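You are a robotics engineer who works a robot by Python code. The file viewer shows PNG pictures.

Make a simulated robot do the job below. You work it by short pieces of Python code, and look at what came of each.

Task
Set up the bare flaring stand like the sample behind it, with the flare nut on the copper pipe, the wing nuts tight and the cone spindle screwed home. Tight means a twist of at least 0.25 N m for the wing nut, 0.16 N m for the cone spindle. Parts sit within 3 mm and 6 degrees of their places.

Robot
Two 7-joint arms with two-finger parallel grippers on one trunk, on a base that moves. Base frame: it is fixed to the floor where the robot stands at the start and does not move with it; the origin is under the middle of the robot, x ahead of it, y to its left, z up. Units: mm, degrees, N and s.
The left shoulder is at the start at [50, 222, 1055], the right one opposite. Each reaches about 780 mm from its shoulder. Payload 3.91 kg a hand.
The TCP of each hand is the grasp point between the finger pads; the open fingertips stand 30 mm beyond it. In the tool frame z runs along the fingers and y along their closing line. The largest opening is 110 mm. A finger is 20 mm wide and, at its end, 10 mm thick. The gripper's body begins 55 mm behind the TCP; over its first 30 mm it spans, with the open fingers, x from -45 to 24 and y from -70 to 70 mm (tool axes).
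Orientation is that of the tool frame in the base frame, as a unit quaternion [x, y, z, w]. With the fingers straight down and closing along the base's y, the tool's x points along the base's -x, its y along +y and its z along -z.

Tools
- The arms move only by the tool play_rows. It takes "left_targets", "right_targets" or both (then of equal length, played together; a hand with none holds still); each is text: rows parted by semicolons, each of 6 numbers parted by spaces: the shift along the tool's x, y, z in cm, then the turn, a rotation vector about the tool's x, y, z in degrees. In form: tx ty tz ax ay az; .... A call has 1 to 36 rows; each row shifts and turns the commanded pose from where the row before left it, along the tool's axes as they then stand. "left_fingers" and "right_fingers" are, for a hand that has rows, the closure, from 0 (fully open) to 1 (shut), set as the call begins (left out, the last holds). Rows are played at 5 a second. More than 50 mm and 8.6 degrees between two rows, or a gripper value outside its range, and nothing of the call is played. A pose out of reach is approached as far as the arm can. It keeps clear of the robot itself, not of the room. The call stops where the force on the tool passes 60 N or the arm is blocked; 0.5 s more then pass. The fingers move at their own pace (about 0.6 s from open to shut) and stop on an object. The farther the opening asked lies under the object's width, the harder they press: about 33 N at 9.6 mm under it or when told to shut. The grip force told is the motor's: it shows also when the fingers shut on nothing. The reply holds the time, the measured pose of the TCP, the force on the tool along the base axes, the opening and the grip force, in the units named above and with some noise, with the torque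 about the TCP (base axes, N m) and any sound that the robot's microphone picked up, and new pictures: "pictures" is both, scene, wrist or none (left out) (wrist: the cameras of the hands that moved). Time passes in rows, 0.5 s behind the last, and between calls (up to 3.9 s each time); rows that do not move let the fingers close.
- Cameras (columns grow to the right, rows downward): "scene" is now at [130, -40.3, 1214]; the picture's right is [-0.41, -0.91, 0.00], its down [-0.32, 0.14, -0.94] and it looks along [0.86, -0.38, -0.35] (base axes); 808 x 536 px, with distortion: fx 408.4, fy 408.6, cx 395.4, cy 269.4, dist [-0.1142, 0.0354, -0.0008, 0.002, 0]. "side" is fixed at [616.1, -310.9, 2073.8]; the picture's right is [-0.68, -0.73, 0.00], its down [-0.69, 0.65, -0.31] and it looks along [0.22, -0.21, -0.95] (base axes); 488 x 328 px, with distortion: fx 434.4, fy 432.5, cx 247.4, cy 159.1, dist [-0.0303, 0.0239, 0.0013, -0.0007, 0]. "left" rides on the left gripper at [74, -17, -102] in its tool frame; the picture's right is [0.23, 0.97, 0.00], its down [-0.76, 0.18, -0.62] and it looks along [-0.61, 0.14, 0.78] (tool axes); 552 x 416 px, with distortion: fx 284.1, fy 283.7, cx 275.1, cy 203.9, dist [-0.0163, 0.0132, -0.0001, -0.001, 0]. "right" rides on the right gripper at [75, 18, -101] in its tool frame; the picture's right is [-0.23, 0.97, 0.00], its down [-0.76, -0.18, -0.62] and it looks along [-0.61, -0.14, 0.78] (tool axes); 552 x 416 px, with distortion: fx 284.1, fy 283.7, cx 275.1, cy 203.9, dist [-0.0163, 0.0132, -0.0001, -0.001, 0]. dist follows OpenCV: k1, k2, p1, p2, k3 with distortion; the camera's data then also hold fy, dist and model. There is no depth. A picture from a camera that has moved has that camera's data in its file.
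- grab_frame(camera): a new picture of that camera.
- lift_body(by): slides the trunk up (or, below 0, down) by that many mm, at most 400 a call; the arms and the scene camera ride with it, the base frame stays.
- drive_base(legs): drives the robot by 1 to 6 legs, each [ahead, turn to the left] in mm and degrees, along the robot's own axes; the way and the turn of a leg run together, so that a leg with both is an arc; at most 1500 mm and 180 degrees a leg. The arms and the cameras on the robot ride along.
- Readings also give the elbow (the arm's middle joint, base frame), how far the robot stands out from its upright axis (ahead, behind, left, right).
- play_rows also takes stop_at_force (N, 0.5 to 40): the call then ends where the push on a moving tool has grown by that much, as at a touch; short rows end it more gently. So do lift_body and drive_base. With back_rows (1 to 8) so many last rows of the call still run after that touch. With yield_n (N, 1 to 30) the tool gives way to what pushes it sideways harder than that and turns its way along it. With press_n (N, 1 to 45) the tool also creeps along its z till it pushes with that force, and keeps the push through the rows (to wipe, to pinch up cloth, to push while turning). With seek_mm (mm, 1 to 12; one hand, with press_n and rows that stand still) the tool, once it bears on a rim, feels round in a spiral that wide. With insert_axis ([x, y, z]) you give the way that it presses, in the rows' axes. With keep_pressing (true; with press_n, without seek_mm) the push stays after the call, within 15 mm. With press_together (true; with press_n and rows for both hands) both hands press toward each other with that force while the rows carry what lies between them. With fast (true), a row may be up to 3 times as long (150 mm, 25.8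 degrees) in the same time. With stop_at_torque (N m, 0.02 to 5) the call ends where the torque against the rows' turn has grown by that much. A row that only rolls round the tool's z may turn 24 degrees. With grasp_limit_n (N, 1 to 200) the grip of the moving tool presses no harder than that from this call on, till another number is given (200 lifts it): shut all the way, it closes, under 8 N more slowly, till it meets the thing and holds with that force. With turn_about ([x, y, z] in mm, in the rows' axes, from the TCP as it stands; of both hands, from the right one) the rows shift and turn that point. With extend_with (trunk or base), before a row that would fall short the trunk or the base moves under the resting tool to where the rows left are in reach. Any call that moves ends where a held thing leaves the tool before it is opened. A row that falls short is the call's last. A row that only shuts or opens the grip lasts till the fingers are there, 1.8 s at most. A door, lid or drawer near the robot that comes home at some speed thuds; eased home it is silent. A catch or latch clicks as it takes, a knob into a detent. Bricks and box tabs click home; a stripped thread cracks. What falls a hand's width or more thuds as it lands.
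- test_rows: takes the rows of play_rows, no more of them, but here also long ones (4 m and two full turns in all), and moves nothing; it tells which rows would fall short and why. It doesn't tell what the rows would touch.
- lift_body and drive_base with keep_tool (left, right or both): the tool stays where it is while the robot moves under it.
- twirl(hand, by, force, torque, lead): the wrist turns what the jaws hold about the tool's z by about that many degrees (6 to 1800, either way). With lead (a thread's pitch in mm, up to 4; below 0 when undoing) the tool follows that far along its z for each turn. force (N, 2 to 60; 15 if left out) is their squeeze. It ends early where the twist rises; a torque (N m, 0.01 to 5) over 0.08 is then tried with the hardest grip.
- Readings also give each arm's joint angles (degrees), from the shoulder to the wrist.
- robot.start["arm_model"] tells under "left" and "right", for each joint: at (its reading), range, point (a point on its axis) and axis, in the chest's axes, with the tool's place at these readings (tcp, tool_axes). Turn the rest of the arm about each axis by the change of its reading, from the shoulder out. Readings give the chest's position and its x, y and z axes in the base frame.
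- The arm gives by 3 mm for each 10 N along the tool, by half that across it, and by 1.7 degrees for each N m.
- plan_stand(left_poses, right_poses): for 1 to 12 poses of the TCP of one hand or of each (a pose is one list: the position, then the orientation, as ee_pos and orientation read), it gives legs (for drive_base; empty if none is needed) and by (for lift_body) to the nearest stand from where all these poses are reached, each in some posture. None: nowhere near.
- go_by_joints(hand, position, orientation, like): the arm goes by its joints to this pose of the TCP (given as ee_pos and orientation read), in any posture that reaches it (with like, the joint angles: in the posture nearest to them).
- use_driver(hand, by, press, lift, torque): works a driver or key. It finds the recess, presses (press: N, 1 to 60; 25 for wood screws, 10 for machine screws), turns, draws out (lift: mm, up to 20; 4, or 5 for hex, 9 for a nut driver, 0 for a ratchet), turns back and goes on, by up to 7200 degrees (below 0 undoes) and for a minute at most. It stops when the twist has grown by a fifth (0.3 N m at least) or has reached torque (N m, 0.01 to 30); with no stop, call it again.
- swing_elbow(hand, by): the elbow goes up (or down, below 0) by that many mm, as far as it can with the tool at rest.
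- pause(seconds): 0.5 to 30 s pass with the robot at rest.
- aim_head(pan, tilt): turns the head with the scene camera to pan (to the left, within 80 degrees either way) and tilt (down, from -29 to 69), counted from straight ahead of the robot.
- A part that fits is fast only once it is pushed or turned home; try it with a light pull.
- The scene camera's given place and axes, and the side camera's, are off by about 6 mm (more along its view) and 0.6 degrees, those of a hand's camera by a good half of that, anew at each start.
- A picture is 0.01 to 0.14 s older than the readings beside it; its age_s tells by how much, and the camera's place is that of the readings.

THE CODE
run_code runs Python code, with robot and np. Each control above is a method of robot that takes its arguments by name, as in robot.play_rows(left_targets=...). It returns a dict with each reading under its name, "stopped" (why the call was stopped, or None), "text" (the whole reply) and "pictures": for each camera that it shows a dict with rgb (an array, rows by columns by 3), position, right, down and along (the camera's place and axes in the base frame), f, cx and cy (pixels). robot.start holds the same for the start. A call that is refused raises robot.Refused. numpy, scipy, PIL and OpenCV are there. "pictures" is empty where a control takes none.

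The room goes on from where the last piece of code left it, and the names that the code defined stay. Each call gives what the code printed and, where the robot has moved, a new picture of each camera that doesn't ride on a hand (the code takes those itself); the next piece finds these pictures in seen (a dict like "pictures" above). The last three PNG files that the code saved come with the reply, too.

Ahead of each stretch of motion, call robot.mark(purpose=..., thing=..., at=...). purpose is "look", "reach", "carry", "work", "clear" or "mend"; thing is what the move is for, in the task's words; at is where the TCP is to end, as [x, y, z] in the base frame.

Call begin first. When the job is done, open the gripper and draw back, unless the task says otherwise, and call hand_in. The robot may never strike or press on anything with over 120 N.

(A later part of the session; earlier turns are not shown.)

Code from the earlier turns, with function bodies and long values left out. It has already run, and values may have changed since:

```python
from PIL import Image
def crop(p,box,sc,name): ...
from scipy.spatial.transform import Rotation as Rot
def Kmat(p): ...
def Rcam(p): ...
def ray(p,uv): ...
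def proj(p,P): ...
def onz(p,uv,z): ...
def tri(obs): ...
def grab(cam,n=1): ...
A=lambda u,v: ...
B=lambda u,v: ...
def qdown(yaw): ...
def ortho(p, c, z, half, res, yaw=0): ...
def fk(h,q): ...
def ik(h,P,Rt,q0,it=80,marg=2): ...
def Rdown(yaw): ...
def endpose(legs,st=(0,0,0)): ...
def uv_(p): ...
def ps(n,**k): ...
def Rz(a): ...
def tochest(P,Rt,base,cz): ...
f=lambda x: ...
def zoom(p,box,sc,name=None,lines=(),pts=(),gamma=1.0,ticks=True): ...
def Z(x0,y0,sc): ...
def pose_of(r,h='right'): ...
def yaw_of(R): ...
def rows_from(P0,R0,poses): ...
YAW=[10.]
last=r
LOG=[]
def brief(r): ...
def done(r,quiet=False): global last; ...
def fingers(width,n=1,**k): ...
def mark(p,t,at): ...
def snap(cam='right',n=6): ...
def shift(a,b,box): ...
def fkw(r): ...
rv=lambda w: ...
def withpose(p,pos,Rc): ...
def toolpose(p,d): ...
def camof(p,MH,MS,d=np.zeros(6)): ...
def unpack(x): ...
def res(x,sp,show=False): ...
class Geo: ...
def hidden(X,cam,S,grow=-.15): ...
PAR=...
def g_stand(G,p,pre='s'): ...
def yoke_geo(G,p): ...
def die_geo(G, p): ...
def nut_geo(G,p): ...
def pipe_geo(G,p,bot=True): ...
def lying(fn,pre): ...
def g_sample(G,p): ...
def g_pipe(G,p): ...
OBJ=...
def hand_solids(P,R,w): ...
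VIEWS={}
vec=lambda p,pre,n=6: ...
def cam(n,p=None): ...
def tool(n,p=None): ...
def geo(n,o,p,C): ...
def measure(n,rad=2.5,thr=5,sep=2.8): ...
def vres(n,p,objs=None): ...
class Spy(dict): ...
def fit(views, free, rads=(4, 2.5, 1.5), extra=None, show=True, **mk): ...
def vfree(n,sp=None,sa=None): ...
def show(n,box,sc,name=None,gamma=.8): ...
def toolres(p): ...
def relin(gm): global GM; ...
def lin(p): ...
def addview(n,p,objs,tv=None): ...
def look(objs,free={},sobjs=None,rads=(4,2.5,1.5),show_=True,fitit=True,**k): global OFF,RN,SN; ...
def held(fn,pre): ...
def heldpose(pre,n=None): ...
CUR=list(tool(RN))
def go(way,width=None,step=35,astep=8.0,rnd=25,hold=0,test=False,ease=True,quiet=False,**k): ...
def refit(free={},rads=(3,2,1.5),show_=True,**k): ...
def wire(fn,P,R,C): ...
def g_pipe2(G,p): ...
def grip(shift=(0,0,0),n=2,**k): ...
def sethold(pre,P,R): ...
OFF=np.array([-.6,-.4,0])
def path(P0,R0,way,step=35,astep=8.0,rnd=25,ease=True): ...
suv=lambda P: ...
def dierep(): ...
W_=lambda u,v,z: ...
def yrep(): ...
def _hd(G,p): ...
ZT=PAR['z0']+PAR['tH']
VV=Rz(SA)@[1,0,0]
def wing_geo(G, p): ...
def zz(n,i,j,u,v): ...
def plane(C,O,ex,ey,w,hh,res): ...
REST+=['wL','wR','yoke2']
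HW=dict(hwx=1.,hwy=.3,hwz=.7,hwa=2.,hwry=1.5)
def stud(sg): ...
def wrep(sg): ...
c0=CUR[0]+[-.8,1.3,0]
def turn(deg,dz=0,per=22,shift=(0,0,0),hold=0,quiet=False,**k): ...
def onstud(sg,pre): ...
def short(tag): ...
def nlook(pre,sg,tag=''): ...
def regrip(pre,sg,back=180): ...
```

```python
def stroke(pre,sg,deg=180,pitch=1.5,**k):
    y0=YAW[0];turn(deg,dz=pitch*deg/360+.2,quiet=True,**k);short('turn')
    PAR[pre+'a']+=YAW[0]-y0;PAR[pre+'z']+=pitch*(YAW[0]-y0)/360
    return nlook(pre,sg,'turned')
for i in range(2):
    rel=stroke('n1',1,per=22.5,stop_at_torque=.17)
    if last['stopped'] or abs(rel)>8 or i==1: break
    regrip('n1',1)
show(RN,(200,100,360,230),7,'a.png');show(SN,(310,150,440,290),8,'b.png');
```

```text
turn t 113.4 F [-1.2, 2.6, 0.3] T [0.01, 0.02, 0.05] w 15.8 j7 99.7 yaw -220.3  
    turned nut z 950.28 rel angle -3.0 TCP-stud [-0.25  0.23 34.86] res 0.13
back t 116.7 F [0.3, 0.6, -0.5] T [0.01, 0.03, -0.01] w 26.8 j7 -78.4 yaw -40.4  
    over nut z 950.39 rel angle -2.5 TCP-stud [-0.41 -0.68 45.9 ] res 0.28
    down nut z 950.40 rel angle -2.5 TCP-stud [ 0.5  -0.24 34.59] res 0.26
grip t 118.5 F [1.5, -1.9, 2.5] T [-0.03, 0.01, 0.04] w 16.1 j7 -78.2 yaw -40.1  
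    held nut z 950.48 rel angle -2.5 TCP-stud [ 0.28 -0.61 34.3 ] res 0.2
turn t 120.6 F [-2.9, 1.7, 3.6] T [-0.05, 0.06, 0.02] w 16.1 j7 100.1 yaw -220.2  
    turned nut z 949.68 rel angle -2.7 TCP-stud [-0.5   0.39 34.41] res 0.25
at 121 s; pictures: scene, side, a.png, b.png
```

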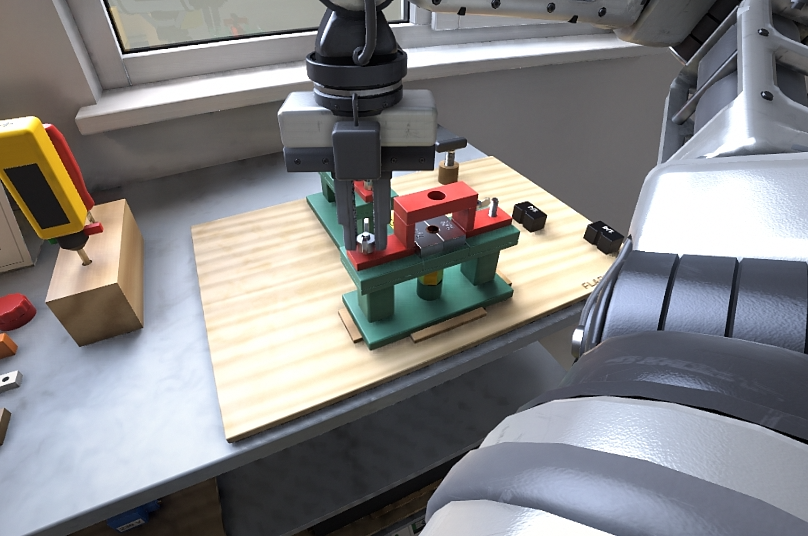

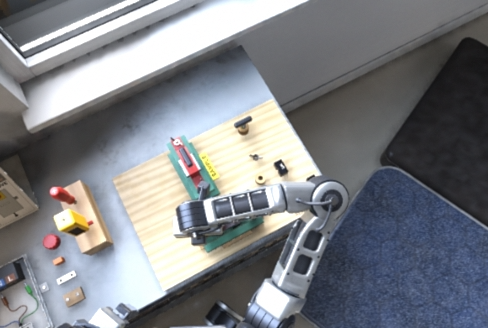

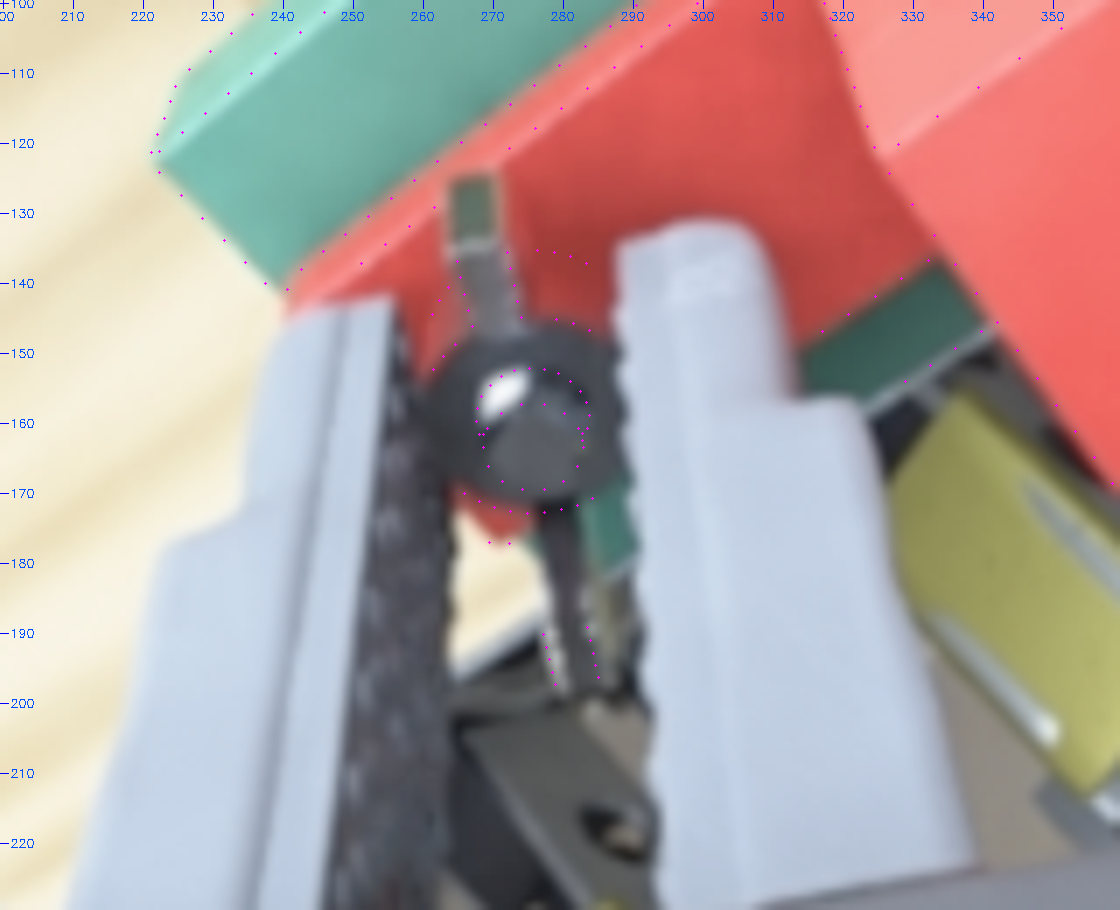

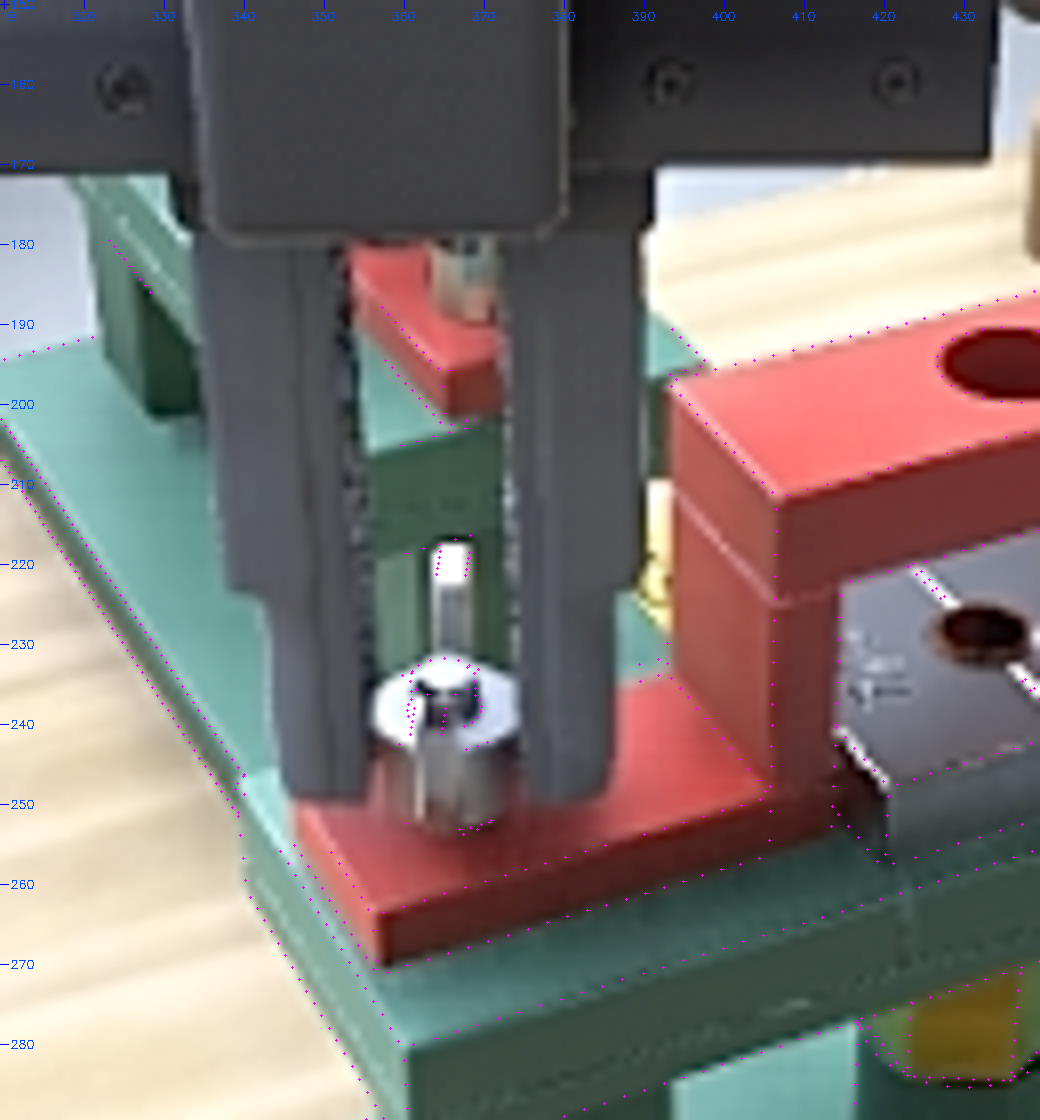

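```python
ZF=ZT+PAR['yF']
for i in range(6):
    regrip('n1',1)
    rel=stroke('n1',1,per=22.5 if PAR['n1z']-ZF>1.6 else 12,stop_at_torque=.17)
    if last['stopped'] or abs(rel)>8 or last['right_ft_torque'][2]>.13: break
print(ZF,last['text'][-400:])
show(RN,(200,100,360,230),7,'a.png');show(SN,(310,150,440,290),8,'b.png');
```

```text
back t 123.8 F [-0.5, -0.8, 1.1] T [-0.05, 0.01, 0.04] w 26.9 j7 -78.2 yaw -40.3  
    over nut z 949.86 rel angle -2.7 TCP-stud [-0.07 -0.69 45.67] res 0.3
    down nut z 949.78 rel angle -2.1 TCP-stud [ 1.7   0.91 33.5 ] res 0.15
grip t 125.6 F [2.1, -1.5, -0.2] T [-0.07, 0.02, 0.04] w 15.6 j7 -77.9 yaw -40.1  
    held nut z 949.90 rel angle -2.4 TCP-stud [ 0.25 -0.7  33.5 ] res 0.2
turn t 127.6 F [0.0, 0.5, 0.7] T [-0.01, 0.0, 0.03] w 15.6 j7 100.8 yaw -220.2  
    turned nut z 949.05 rel angle -2.7 TCP-stud [-0.52  0.31 33.8 ] res 0.14
back t 130.9 F [-0.5, -1.0, 0.7] T [-0.02, -0.05, 0.04] w 26.8 j7 -77.9 yaw -40.3  
    over nut z 949.20 rel angle -2.0 TCP-stud [-0.77 -1.17 47.44] res 0.29
    down nut z 949.12 rel angle -1.8 TCP-stud [ 1.17  0.48 33.48] res 0.17
grip t 132.7 F [4.1, -0.3, 0.6] T [-0.1, 0.03, 0.02] w 15.8 j7 -77.8 yaw -40.1  
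    held nut z 949.35 rel angle -2.0 TCP-stud [ 0.72 -1.01 33.26] res 0.25
turn t 134.8 F [0.1, 4.7, -0.1] T [0.02, 0.01, 0.09] w 15.8 j7 101.1 yaw -220.3  
    turned nut z 948.50 rel angle -2.5 TCP-stud [-0.82  0.58 33.47] res 0.16
back t 138.4 F [0.5, -0.3, -0.1] T [0.0, 0.0, 0.0] w 26.7 j7 -78.0 yaw -40.4  
    over nut z 948.52 rel angle -2.8 TCP-stud [ 0.21 -1.59 47.96] res 0.2
    down nut z 948.49 rel angle -1.7 TCP-stud [-0.22 -0.02 34.72] res 0.2
grip t 140.4 F [0.5, 0.3, 0.3] T [0.0, 0.03, 0.0] w 15.7 j7 -77.5 yaw -39.9  
    held nut z 948.81 rel angle -2.0 TCP-stud [-0.18 -0.03 34.33] res 0.4
turn t 142.4 F [-0.7, -4.3, 5.9] T [-0.07, -0.03, 0.04] w 15.7 j7 101.4 yaw -220.3  
    turned nut z 947.92 rel angle -2.3 TCP-stud [ 0.21 -0.04 34.67] res 0.16
back t 146.0 F [0.4, -0.6, 0.1] T [0.0, 0.01, -0.06] w 26.7 j7 -77.6 yaw -40.5  
    over nut z 947.95 rel angle -2.3 TCP-stud [ 0.3   0.25 45.12] res 0.26
    down nut z 947.89 rel angle -1.4 TCP-stud [ 0.04  0.96 34.31] res 0.27
grip t 147.7 F [-2.2, 0.9, 0.2] T [-0.02, 0.03, -0.03] w 15.7 j7 -77.1 yaw -40.1  
    held nut z 948.14 rel angle -1.5 TCP-stud [-0.61  0.25 33.79] res 0.29
turn t 151.1 F [1.8, -2.4, 2.0] T [-0.08, -0.02, 0.06] w 15.7 j7 101.7 yaw -220.3  
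    turned nut z 947.36 rel angle -1.8 TCP-stud [ 0.12 -0.39 34.08] res 0.22
back t 154.5 F [0.0, 0.8, 0.1] T [0.02, -0.02, 0.01] w 26.8 j7 -76.8 yaw -40.4  
    over nut z 947.33 rel angle -1.5 TCP-stud [-0.53 -0.4  45.18] res 0.29
    down nut z 947.23 rel angle -1.8 TCP-stud [-0.55  0.72 34.35] res 0.2
grip t 156.3 F [-3.5, 0.2, 0.2] T [0.02, 0.03, -0.04] w 15.7 j7 -76.8 yaw -40.3  
    held nut z 947.47 rel angle -1.9 TCP-stud [-0.78  0.39 33.95] res 0.15
turn t 159.9 F [-1.1, -1.5, 2.6] T [-0.07, 0.04, 0.0] w 15.3 j7 102.1 yaw -220.5  
    turned nut z 946.74 rel angle 1.4 TCP-stud [-0.17 -0.02 33.95] res 0.35
back t 163.1 F [0.8, -0.4, -0.5] T [0.0, -0.02, 0.02] w 27.3 j7 -77.0 yaw -40.6  
    over nut z 947.00 rel angle 0.4 TCP-stud [-0.09 -0.39 46.78] res 0.41
    down nut z 946.77 rel angle 0.8 TCP-stud [-0.25 -0.95 32.77] res 0.27
grip t 165.3 F [-1.8, -1.7, -3.4] T [-0.02, -0.03, -0.08] w 15.5 j7 -76.9 yaw -40.1  
    held nut z 947.16 rel angle 4.1 TCP-stud [ 0.02 -0.48 33.  ] res 0.17
turn t 166.3 F [-0.1, -1.2, 0.1] T [-0.04, -0.01, -0.14] w 15.0 j7 -60.2 yaw -57.4 stopped in row 3 (right hand): the torque grew by the amount asked; the commanded pose is now the measured one 
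    turned nut z 947.14 rel angle 9.0 TCP-stud [-0.08 -0.07 33.44] res 0.4
946.723225359663 runk travel left (down, up): [-297.0, 185.0]
robot x, y, heading: [459.3, -103.0, 10.4]
stands out: [366.0, 293.0, 293.0, 572.0]
chest position: [460.0, -102.5, 1055.7]
chest axes: [[0.9831, 0.1828, 0.0001], [-0.1828, 0.9831, 0.0001], [-0.0001, -0.0001, 1.0]]
head pan, tilt: [-51.9, 40.0]
stopped in row 3 (right hand): the torque grew by the amount asked; the commanded pose is now the measured one
at 166 s; pictures: scene, side, a.png, b.png
```

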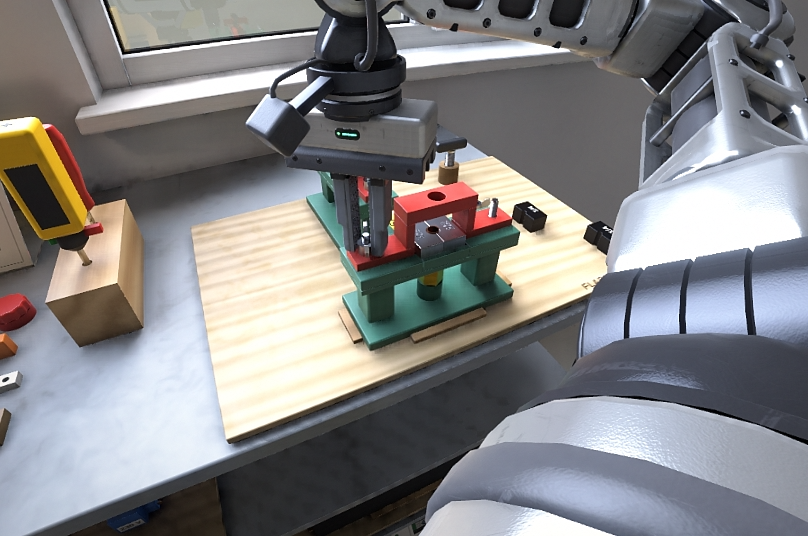

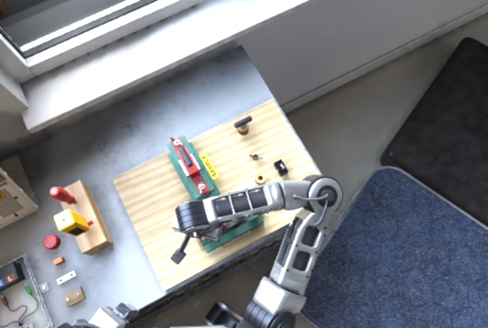

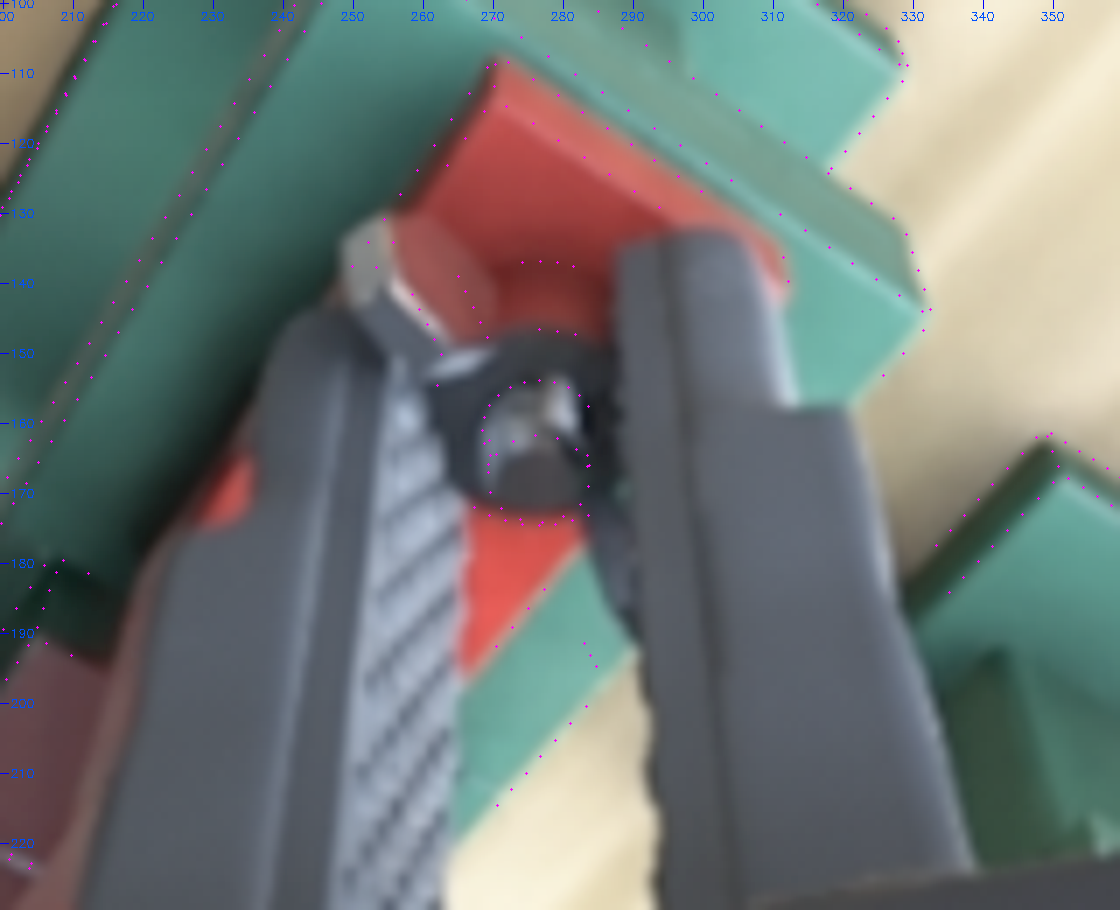

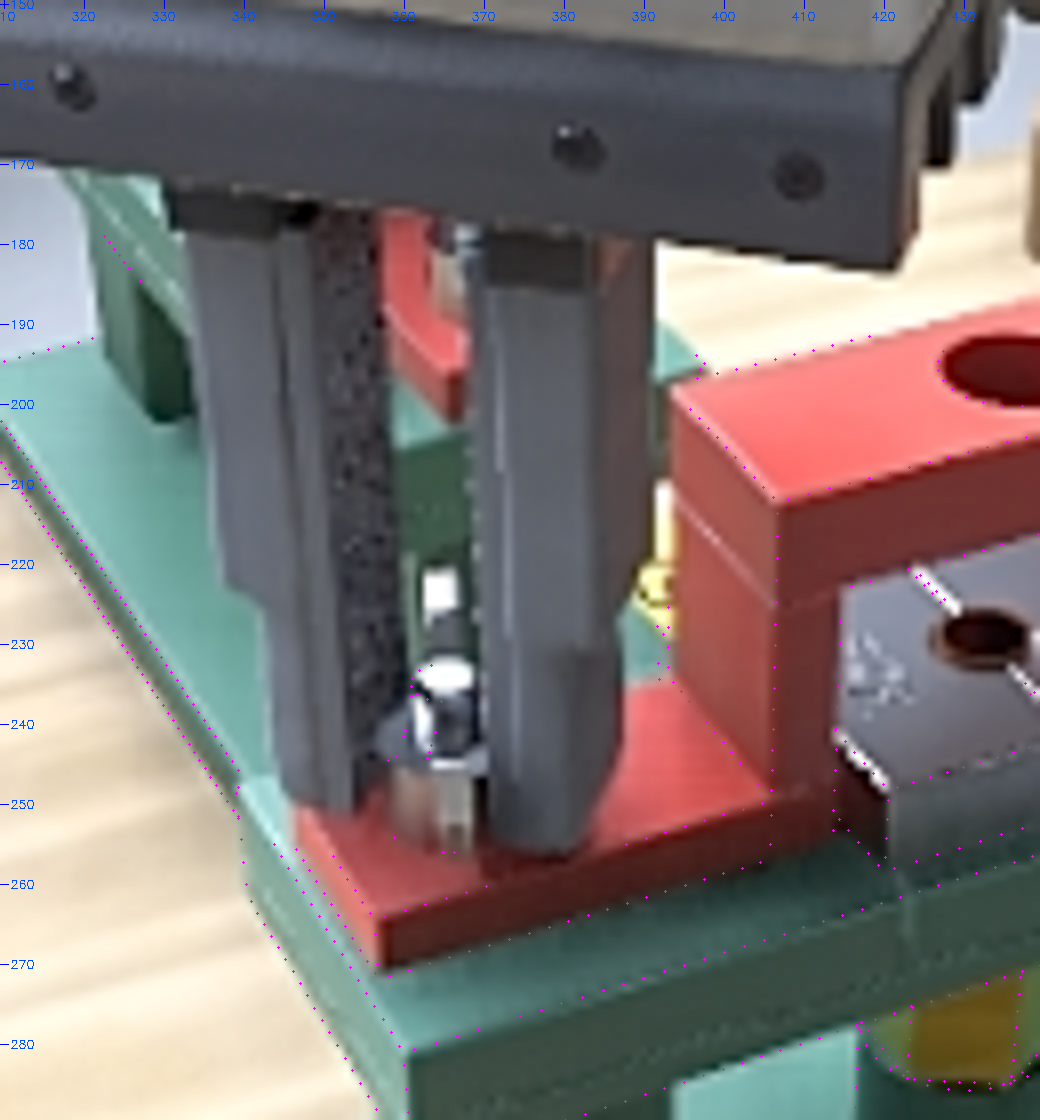

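```python
PAR['n1a']+=12
for st in (1.5,1,1,1):
    turn(st,hold=1,quiet=True);short('step');nlook('n1',1)
    if last['right_ft_torque'][2]>.27: break
show(RN,(200,100,360,230),7,'a.png');
```

```text
step t 167.5 F [0.7, 2.1, 5.0] T [0.01, 0.05, 0.06] w 14.9 j7 -59.5 yaw -58.2  
     nut z 947.12 rel angle 23.5 TCP-stud [-0.2  -0.14 33.59] res 0.24
step t 168.0 F [-0.8, 2.9, 4.6] T [0.04, 0.03, 0.12] w 14.9 j7 -58.9 yaw -58.8  
     nut z 947.30 rel angle 24.0 TCP-stud [-0.22 -0.34 33.35] res 0.29
step t 168.5 F [-0.8, -0.9, 4.3] T [0.02, 0.03, 0.24] w 15.0 j7 -57.5 yaw -60.0  
     nut z 947.15 rel angle 25.3 TCP-stud [-0.07 -0.2  33.64] res 0.23
step t 169.1 F [0.3, -0.5, 4.4] T [0.0, 0.05, 0.24] w 15.0 j7 -56.5 yaw -60.9  
     nut z 947.16 rel angle 26.0 TCP-stud [-0.17 -0.14 33.64] res 0.2
at 169 s; pictures: scene, side, a.png
```

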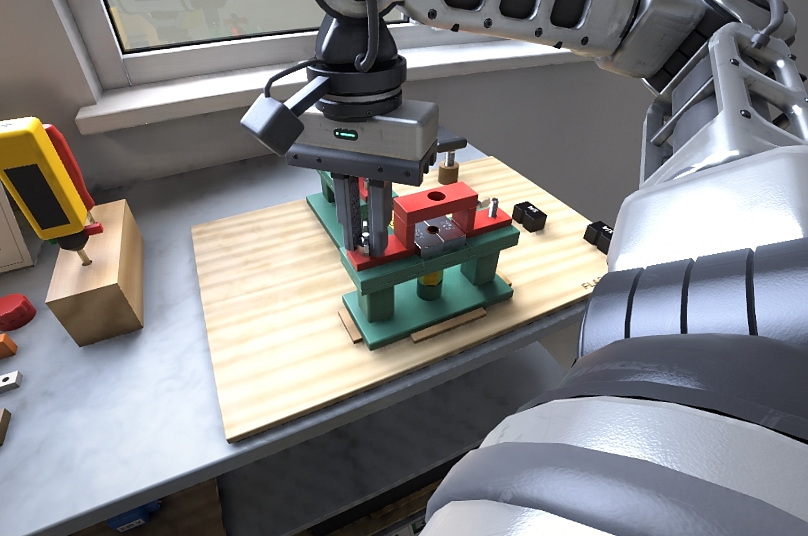

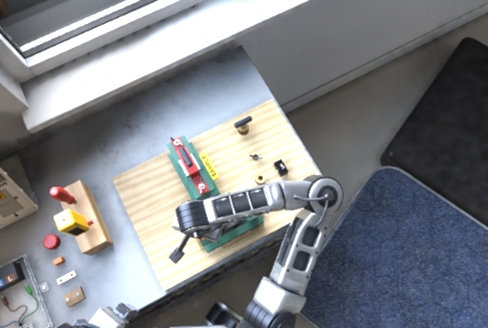

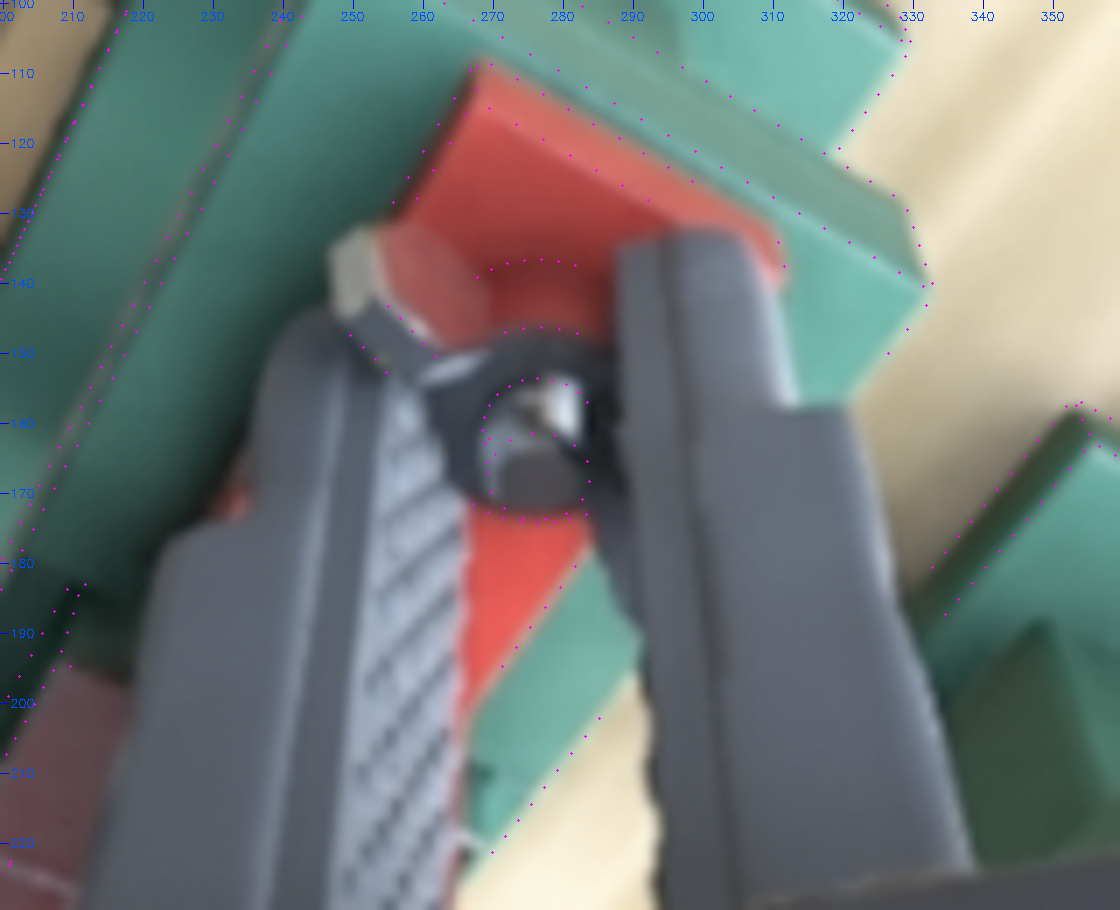

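```python
for i in range(7):
    turn(1.5 if last['right_ft_torque'][2]<.3 else 1.,hold=1,quiet=True);short('step');nlook('n1',1);print('      angle',PAR['n1a'])
    if last['right_ft_torque'][2]>.37: break
show(RN,(200,100,360,230),7,'a.png');
```

```text
step t 169.6 F [2.4, 1.1, 3.1] T [0.07, -0.1, 0.24] w 15.0 j7 -55.2 yaw -62.4  
     nut z 947.07 rel angle 26.7 TCP-stud [-0.06 -0.28 33.4 ] res 0.25
      angle -1475.7251084762593
step t 170.0 F [1.3, 3.7, 2.8] T [0.06, -0.01, 0.27] w 15.1 j7 -53.8 yaw -63.9  
     nut z 947.16 rel angle 27.3 TCP-stud [-0.14 -0.17 33.82] res 0.24
      angle -1476.6356491290428
step t 170.5 F [2.0, 2.2, 1.0] T [0.06, -0.06, 0.31] w 15.1 j7 -52.4 yaw -65.1  
     nut z 947.27 rel angle 27.8 TCP-stud [-0.12 -0.16 33.65] res 0.27
      angle -1477.3178410960381
step t 171.0 F [2.8, 2.1, 5.2] T [0.06, -0.02, 0.27] w 15.1 j7 -51.3 yaw -66.3  
     nut z 947.31 rel angle 28.6 TCP-stud [-0.32 -0.16 33.69] res 0.28
      angle -1477.7265501585894
step t 171.5 F [2.0, 1.5, 4.8] T [0.06, -0.09, 0.3] w 15.1 j7 -49.7 yaw -67.8  
     nut z 947.18 rel angle 28.8 TCP-stud [-0.21 -0.23 33.38] res 0.21
      angle -1479.1067472185614
step t 172.0 F [1.2, -1.7, 1.5] T [0.06, -0.17, 0.27] w 15.1 j7 -48.8 yaw -68.8  
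     nut z 947.21 rel angle 29.1 TCP-stud [-0.07 -0.34 33.54] res 0.16
      angle -1479.8222937637318
step t 172.5 F [3.6, -1.5, 3.4] T [-0.03, 0.03, 0.37] w 15.1 j7 -47.3 yaw -70.2  
     nut z 947.13 rel angle 29.5 TCP-stud [-0.31 -0.2  33.57] res 0.18
      angle -1480.8498137553913
at 173 s; pictures: scene, side, a.png
```

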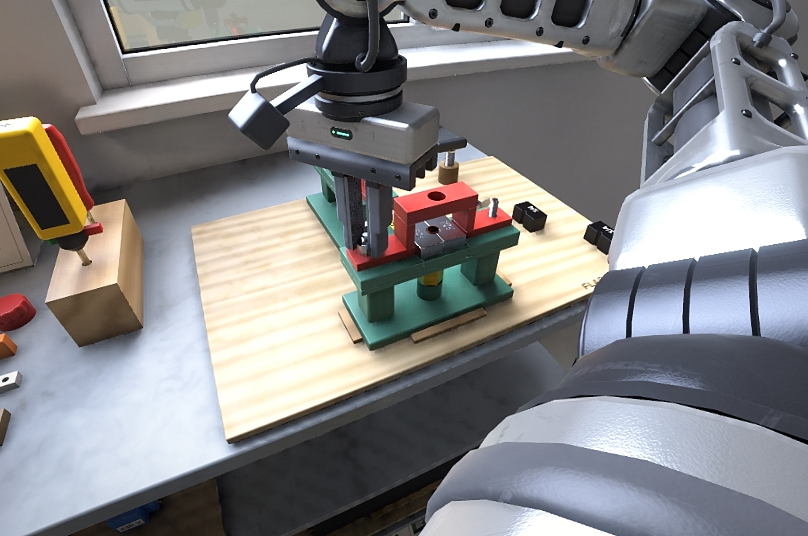

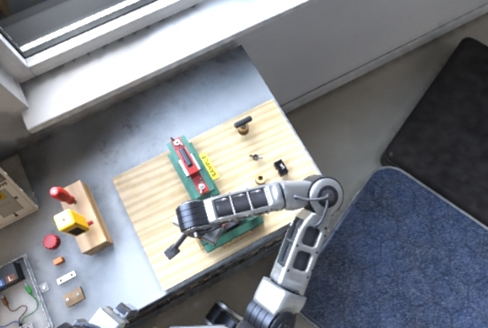

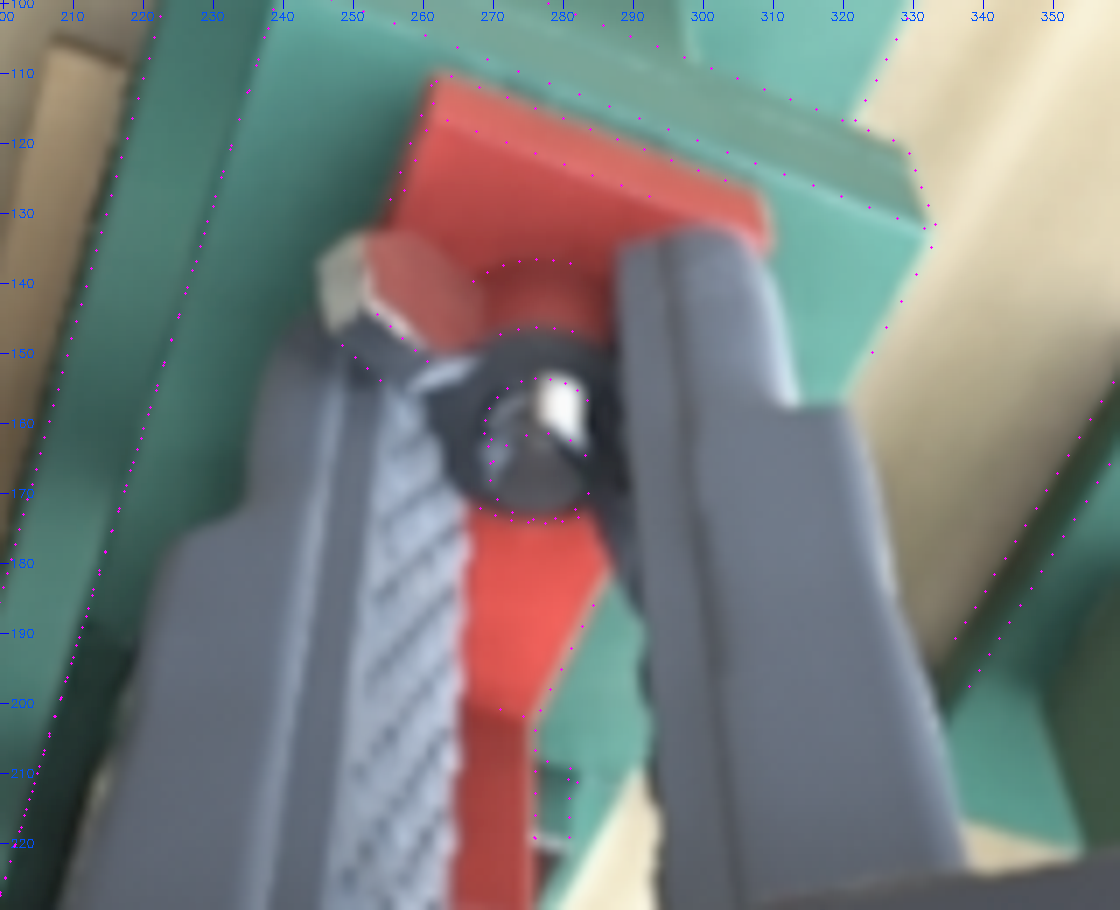

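```python
turn(5,per=1.7,hold=1,quiet=True);short('step');nlook('n1',1);print('      angle',PAR['n1a'],PAR['sa'],PAR['ka'],PAR['ku'],PAR['kv'])
done(robot.pause(seconds=.5))
print([l for r_ in LOG for l in r_['text'].split('\n') if any(w in l.lower() for w in('sound','crack','click','thud','heard'))])
```

```text
step t 173.4 F [0.5, 3.6, 2.1] T [0.04, -0.03, 0.42] w 15.0 j7 -43.1 yaw -74.9  
     nut z 946.97 rel angle 30.2 TCP-stud [-0.26 -0.42 33.25] res 0.17
      angle -1484.7233842118915 74.732041134837 0.07295394049070053 -0.6467295479944039 -0.42541594800680266
t 173.9 P [ 813.6 -335.3  980.3] yaw -75.05 tilt [-0.27  0.21] F [0.7, 3.6, 3.0] T [0.1, 0.02, 0.34] w 15.0 gf 33.4 
   q [-38.2, 104.3, 59.9, 128.9, -67.8, 98.5, -42.8] chest [460.0, -102.0, 1055.6] stop None
   | right_mean force: [0.24, 4.02, 3.0]
[]
at 174 s; pictures: scene, side
```

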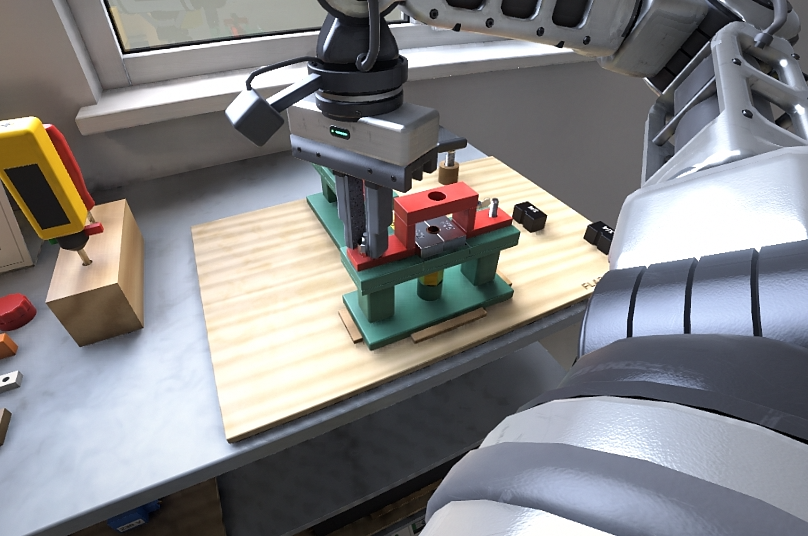

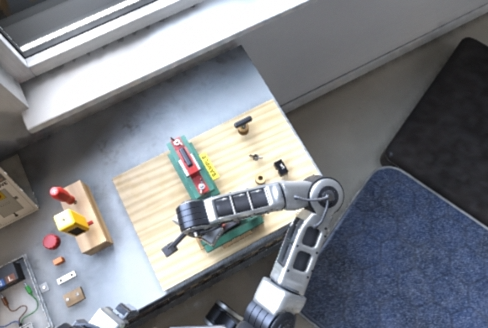

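```python
c0=CUR[0].copy()
mark('clear','wing nut',c0+[0,0,35])
fingers(27)
go([(c0+[0,0,30]+VV*2,None)],step=10,quiet=True)
WR=np.array([PAR['wRx'],PAR['wRy'],PAR['z0']+3.5+30]);yw=PAR['wRa']-180
way=[(c0+[0,0,80]+VV*2,-80),([WR[0]-10,WR[1]+40,1050],yw),([WR[0],WR[1],990],yw),([WR[0],WR[1],916],None)]
go(way,test=True,step=30,rnd=30)
mark('reach','wing nut',WR)
go(way,width=34,step=30,rnd=30,hold=1)
look(REST,dict(wRx=.5,wRy=.5,wRa=2.,n1a=3.,n1z=.5,sx=.2,sy=.2,sa=.1,ku=.2,kv=.2,ka=.1));print('nut in tool',CUR[1].T@(WR-CUR[0]))
show(RN,(0,0,552,260),2.8,'a.png');zoom(VIEWS[SN],(300,90,560,310),5,'b.png',gamma=.8);
```

```text
t 174.9 P [ 813.5 -335.3  980.2] yaw -75.21 tilt [-0.27  0.21] F [0.0, 0.0, 0.2] T [0.01, 0.01, -0.03] w 27.0 gf 0.1 
   q [-38.2, 104.5, 59.9, 128.9, -67.8, 98.4, -42.7] chest [460.1, -102.5, 1055.6] stop None
   | right_mean force: [0.35, 0.3, 0.28]
   | right joints allow a turn about the tool's z of: [240.0, -130.0]
19 every row is in reach
t 180.3 P [ 880.7 -596.6  915.6] yaw -144.72 tilt [-0.18  0.18] F [0.3, 0.1, -0.2] T [0.01, -0.01, -0.02] w 34.0 gf 0.1 
   q [25.9, 103.3, -29.5, 90.4, -77.9, 87.2, -30.9] chest [458.7, -101.9, 1055.8] stop None
   | right joints allow a turn about the tool's z of: [240.0, -140.0]
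rc83 off [-1.68  0.41  0.56 -0.09  0.01 -0.18] scene [ 0.16 -0.13  0.14] true TCP [ 879.02 -596.19  916.16] {'wRx': 885.54, 'wRy': -595.87, 'wRa': 35.76, 'n1a': -1486.4, 'n1z': 946.57, 'sx': 792.93, 'sy': -404.46, 'sa': 74.72, 'ku': -0.68, 'kv': -0.33, 'ka': 0.1}
    rc83 {'stand': (55, 0.14), 'b1': (35, 0.14), 'wR': (54, 0.13)}
    sc83 {'stand': (285, 0.15), 'sample': (353, 0.23), 'b1': (54, 0.09), 'b2': (57, 0.09), 'nut2': (6, 0.05), 'd1': (13, 0.39), 'd2': (17, 0.16), 'yoke2': (252, 0.13), 'n1': (24, 0.13)}
    true-expected [-6.22 -0.75  0.16]
nut in tool [ 5.57  3.06 30.23]
at 180 s; pictures: scene, side, a.png, b.png
```

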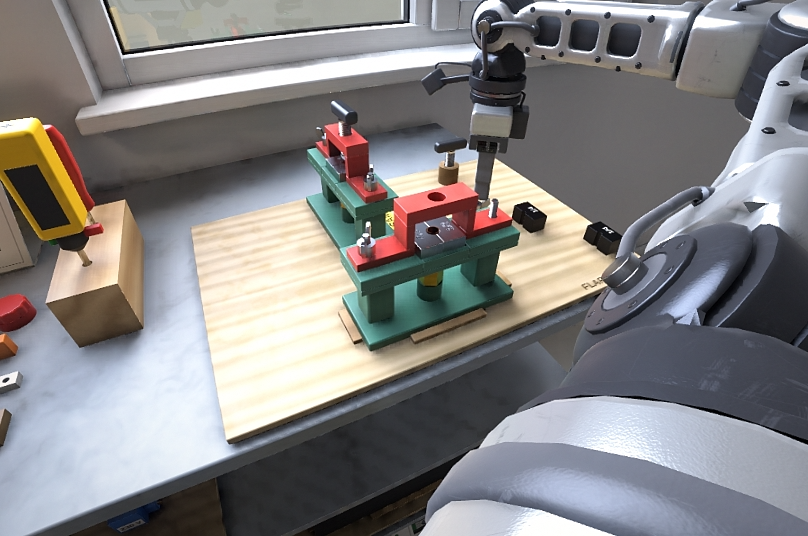

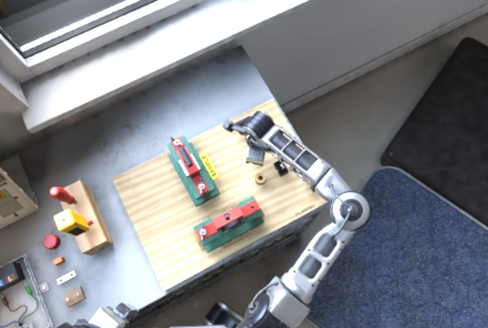

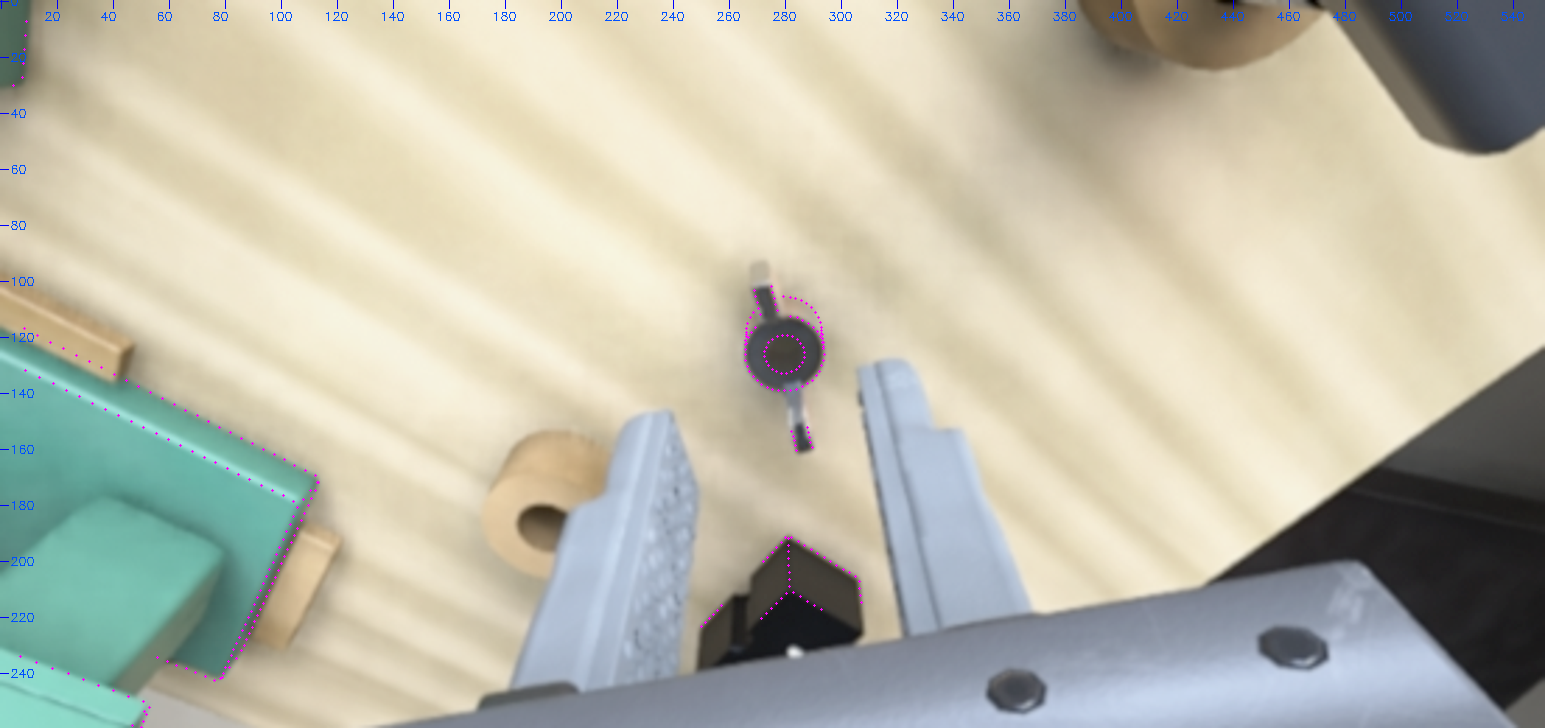

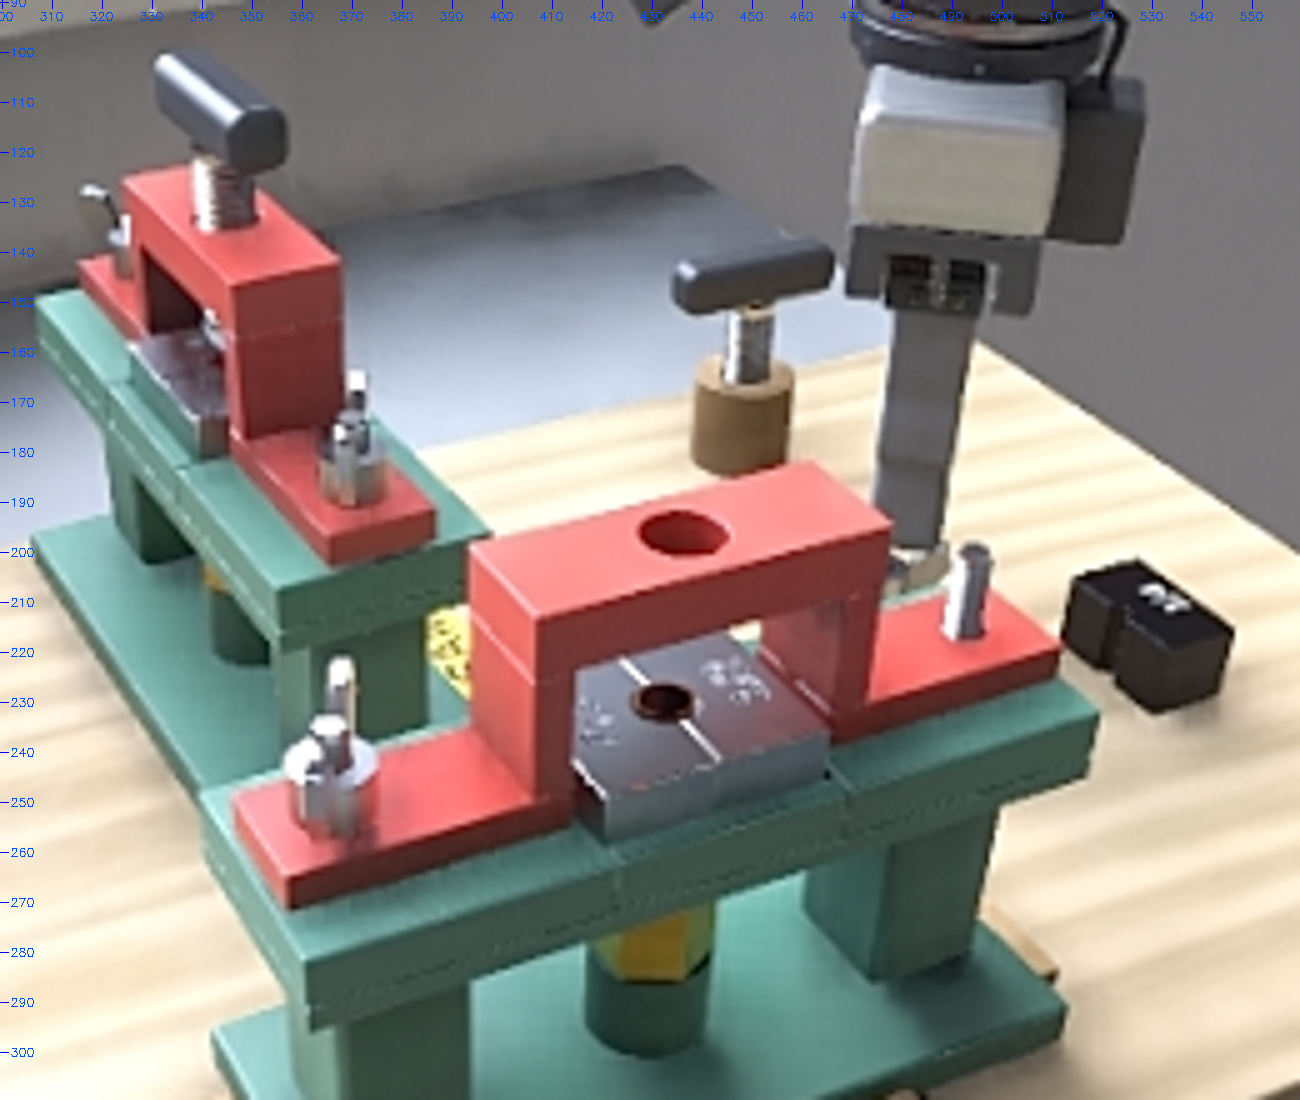

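```python
WR=np.array([PAR['wRx'],PAR['wRy'],PAR['z0']+3.5+30]);yw=PAR['wRa']-180
go([(WR+[0,0,22],yw),(WR+[0,0,.5],None)],step=5,rnd=3,stop_at_force=5)
look(REST,dict(wRx=.3,wRy=.3,wRa=1.));WR[:2]=PAR['wRx'],PAR['wRy'];print('nut in tool',CUR[1].T@(WR-CUR[0]))
assert np.linalg.norm(WR-CUR[0])<3.5
grip((WR-CUR[0])*.8,n=3)
assert 14<last['right_grip_width']<19
sethold('hw',[PAR['wRx'],PAR['wRy'],PAR['z0']],Rz(PAR['wRa']));REST.remove('wR')
look(REST+['hwing'],HW)
way=[(WR+[0,0,40],None),(WR+[-10,10,140],yw+45),(W_(0,-76,1045),-15),(W_(0,-72,1009),None)]
go(way+[(W_(0,-72,985),None)],step=30,rnd=30,test=True)
mark('carry','wing nut',W_(0,-72,986))
go(way,step=30,rnd=30,hold=1)
look(REST+['hwing'],{**{k:v*.6 for k,v in HW.items()},'hwry':2.,'sx':.2,'sy':.2});wrep(-1)
show(RN,(150,40,400,220),5,'a.png');show(SN,(430,130,560,260),8,'b.png');
```

```text
t 182.4 P [ 887.3 -595.4  886.7] yaw -144.36 tilt [ 0.18 -0.18] F [0.0, 0.0, 0.5] T [-0.02, 0.02, 0.01] w 34.0 gf 0.0 
   q [24.1, 100.8, -31.1, 90.0, -80.3, 83.4, -30.8] chest [458.7, -101.9, 1055.8] stop None
   | right joints allow a turn about the tool's z of: [240.0, -140.0]
rc84 off [ 0.93  0.85  2.59 -0.01 -0.01 -0.17] scene [ 0.16 -0.11  0.12] true TCP [ 888.23 -594.55  889.29] {'wRx': 885.7, 'wRy': -595.45, 'wRa': 35.63}
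    rc84 {'stand': (32, 0.05), 'wR': (62, 0.21)}
    sc84 {'stand': (288, 0.15), 'sample': (354, 0.23), 'b1': (54, 0.07), 'b2': (59, 0.1), 'nut2': (6, 0.05), 'd1': (13, 0.33), 'd2': (17, 0.23), 'yoke2': (255, 0.13), 'n1': (24, 0.11)}
    true-expected [2.7  1.31 2.87]
nut in tool [-2.59 -0.76  3.37]
Traceback (most recent call last):
  File "code58", line 5, in <module>
    assert np.linalg.norm(WR-CUR[0])<3.5
           ^^^^^^^^^^^^^^^^^^^^^^^^^^^^^
AssertionError
at 182 s; pictures: scene, side
```

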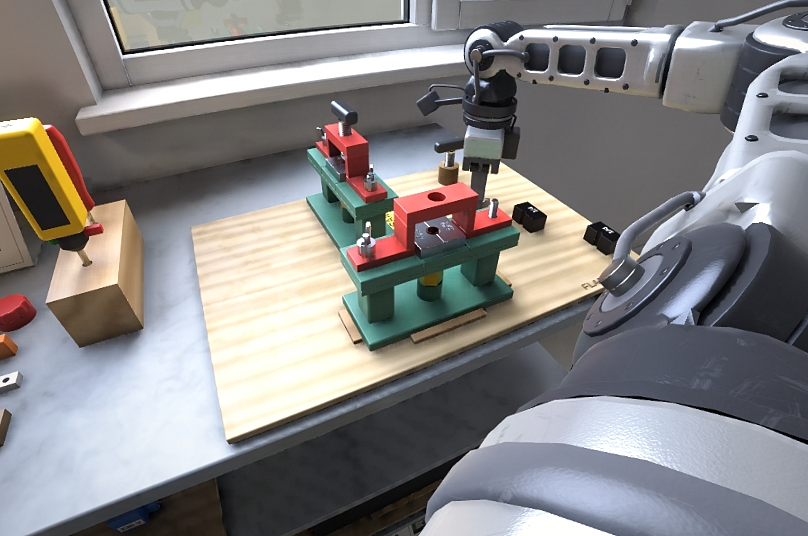

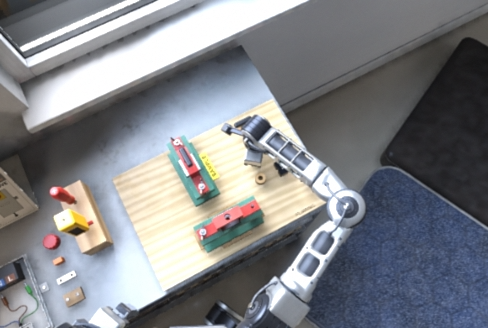

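```python
show(RN,(0,60,400,260),3.8,'a.png')
VIEWS[RN]['objs']=['wR'];PAR.update(wRx=885.54,wRy=-595.87)
refit({RN+'_2':(.5,.4),'wRa':1.});WR[:2]=PAR['wRx'],PAR['wRy'];print('nut in tool',CUR[1].T@(WR-CUR[0]))
P,R=CUR
tp=[P+R@np.array(x) for x in [[9.4,-18,30],[-9.4,-18,30],[23,-70,-55],[-23,-70,-55]]]
a1=zoom(cam(SN),(440,100,530,220),8,pts=tp);P,R=tool('rc83');tp=[P+R@np.array(x) for x in [[9.4,-18,30],[-9.4,-18,30],[23,-70,-55],[-23,-70,-55]]]
a2=zoom(cam('sc83'),(440,100,530,220),8,pts=tp);Image.fromarray(np.hstack([a1,a2])).save('b.png')
```

```text
rc84 off [-0.56 -0.21  0.42 -0.01 -0.02 -0.  ] scene [ 0.16 -0.1   0.13] true TCP [ 886.74 -595.61  887.12] {'rc84_2': 0.42, 'wRa': 35.67}
    rc84 {'wR': (62, 0.13)}
    sc84 {'stand': (288, 0.15), 'sample': (354, 0.23), 'b1': (54, 0.07), 'b2': (58, 0.1), 'nut2': (6, 0.05), 'd1': (13, 0.33), 'd2': (17, 0.23), 'yoke2': (254, 0.13), 'n1': (24, 0.11)}
    true-expected [-1.49 -1.06 -2.17]
nut in tool [-1.13 -0.5   1.2 ]
at 182 s; pictures: a.png, b.png
```

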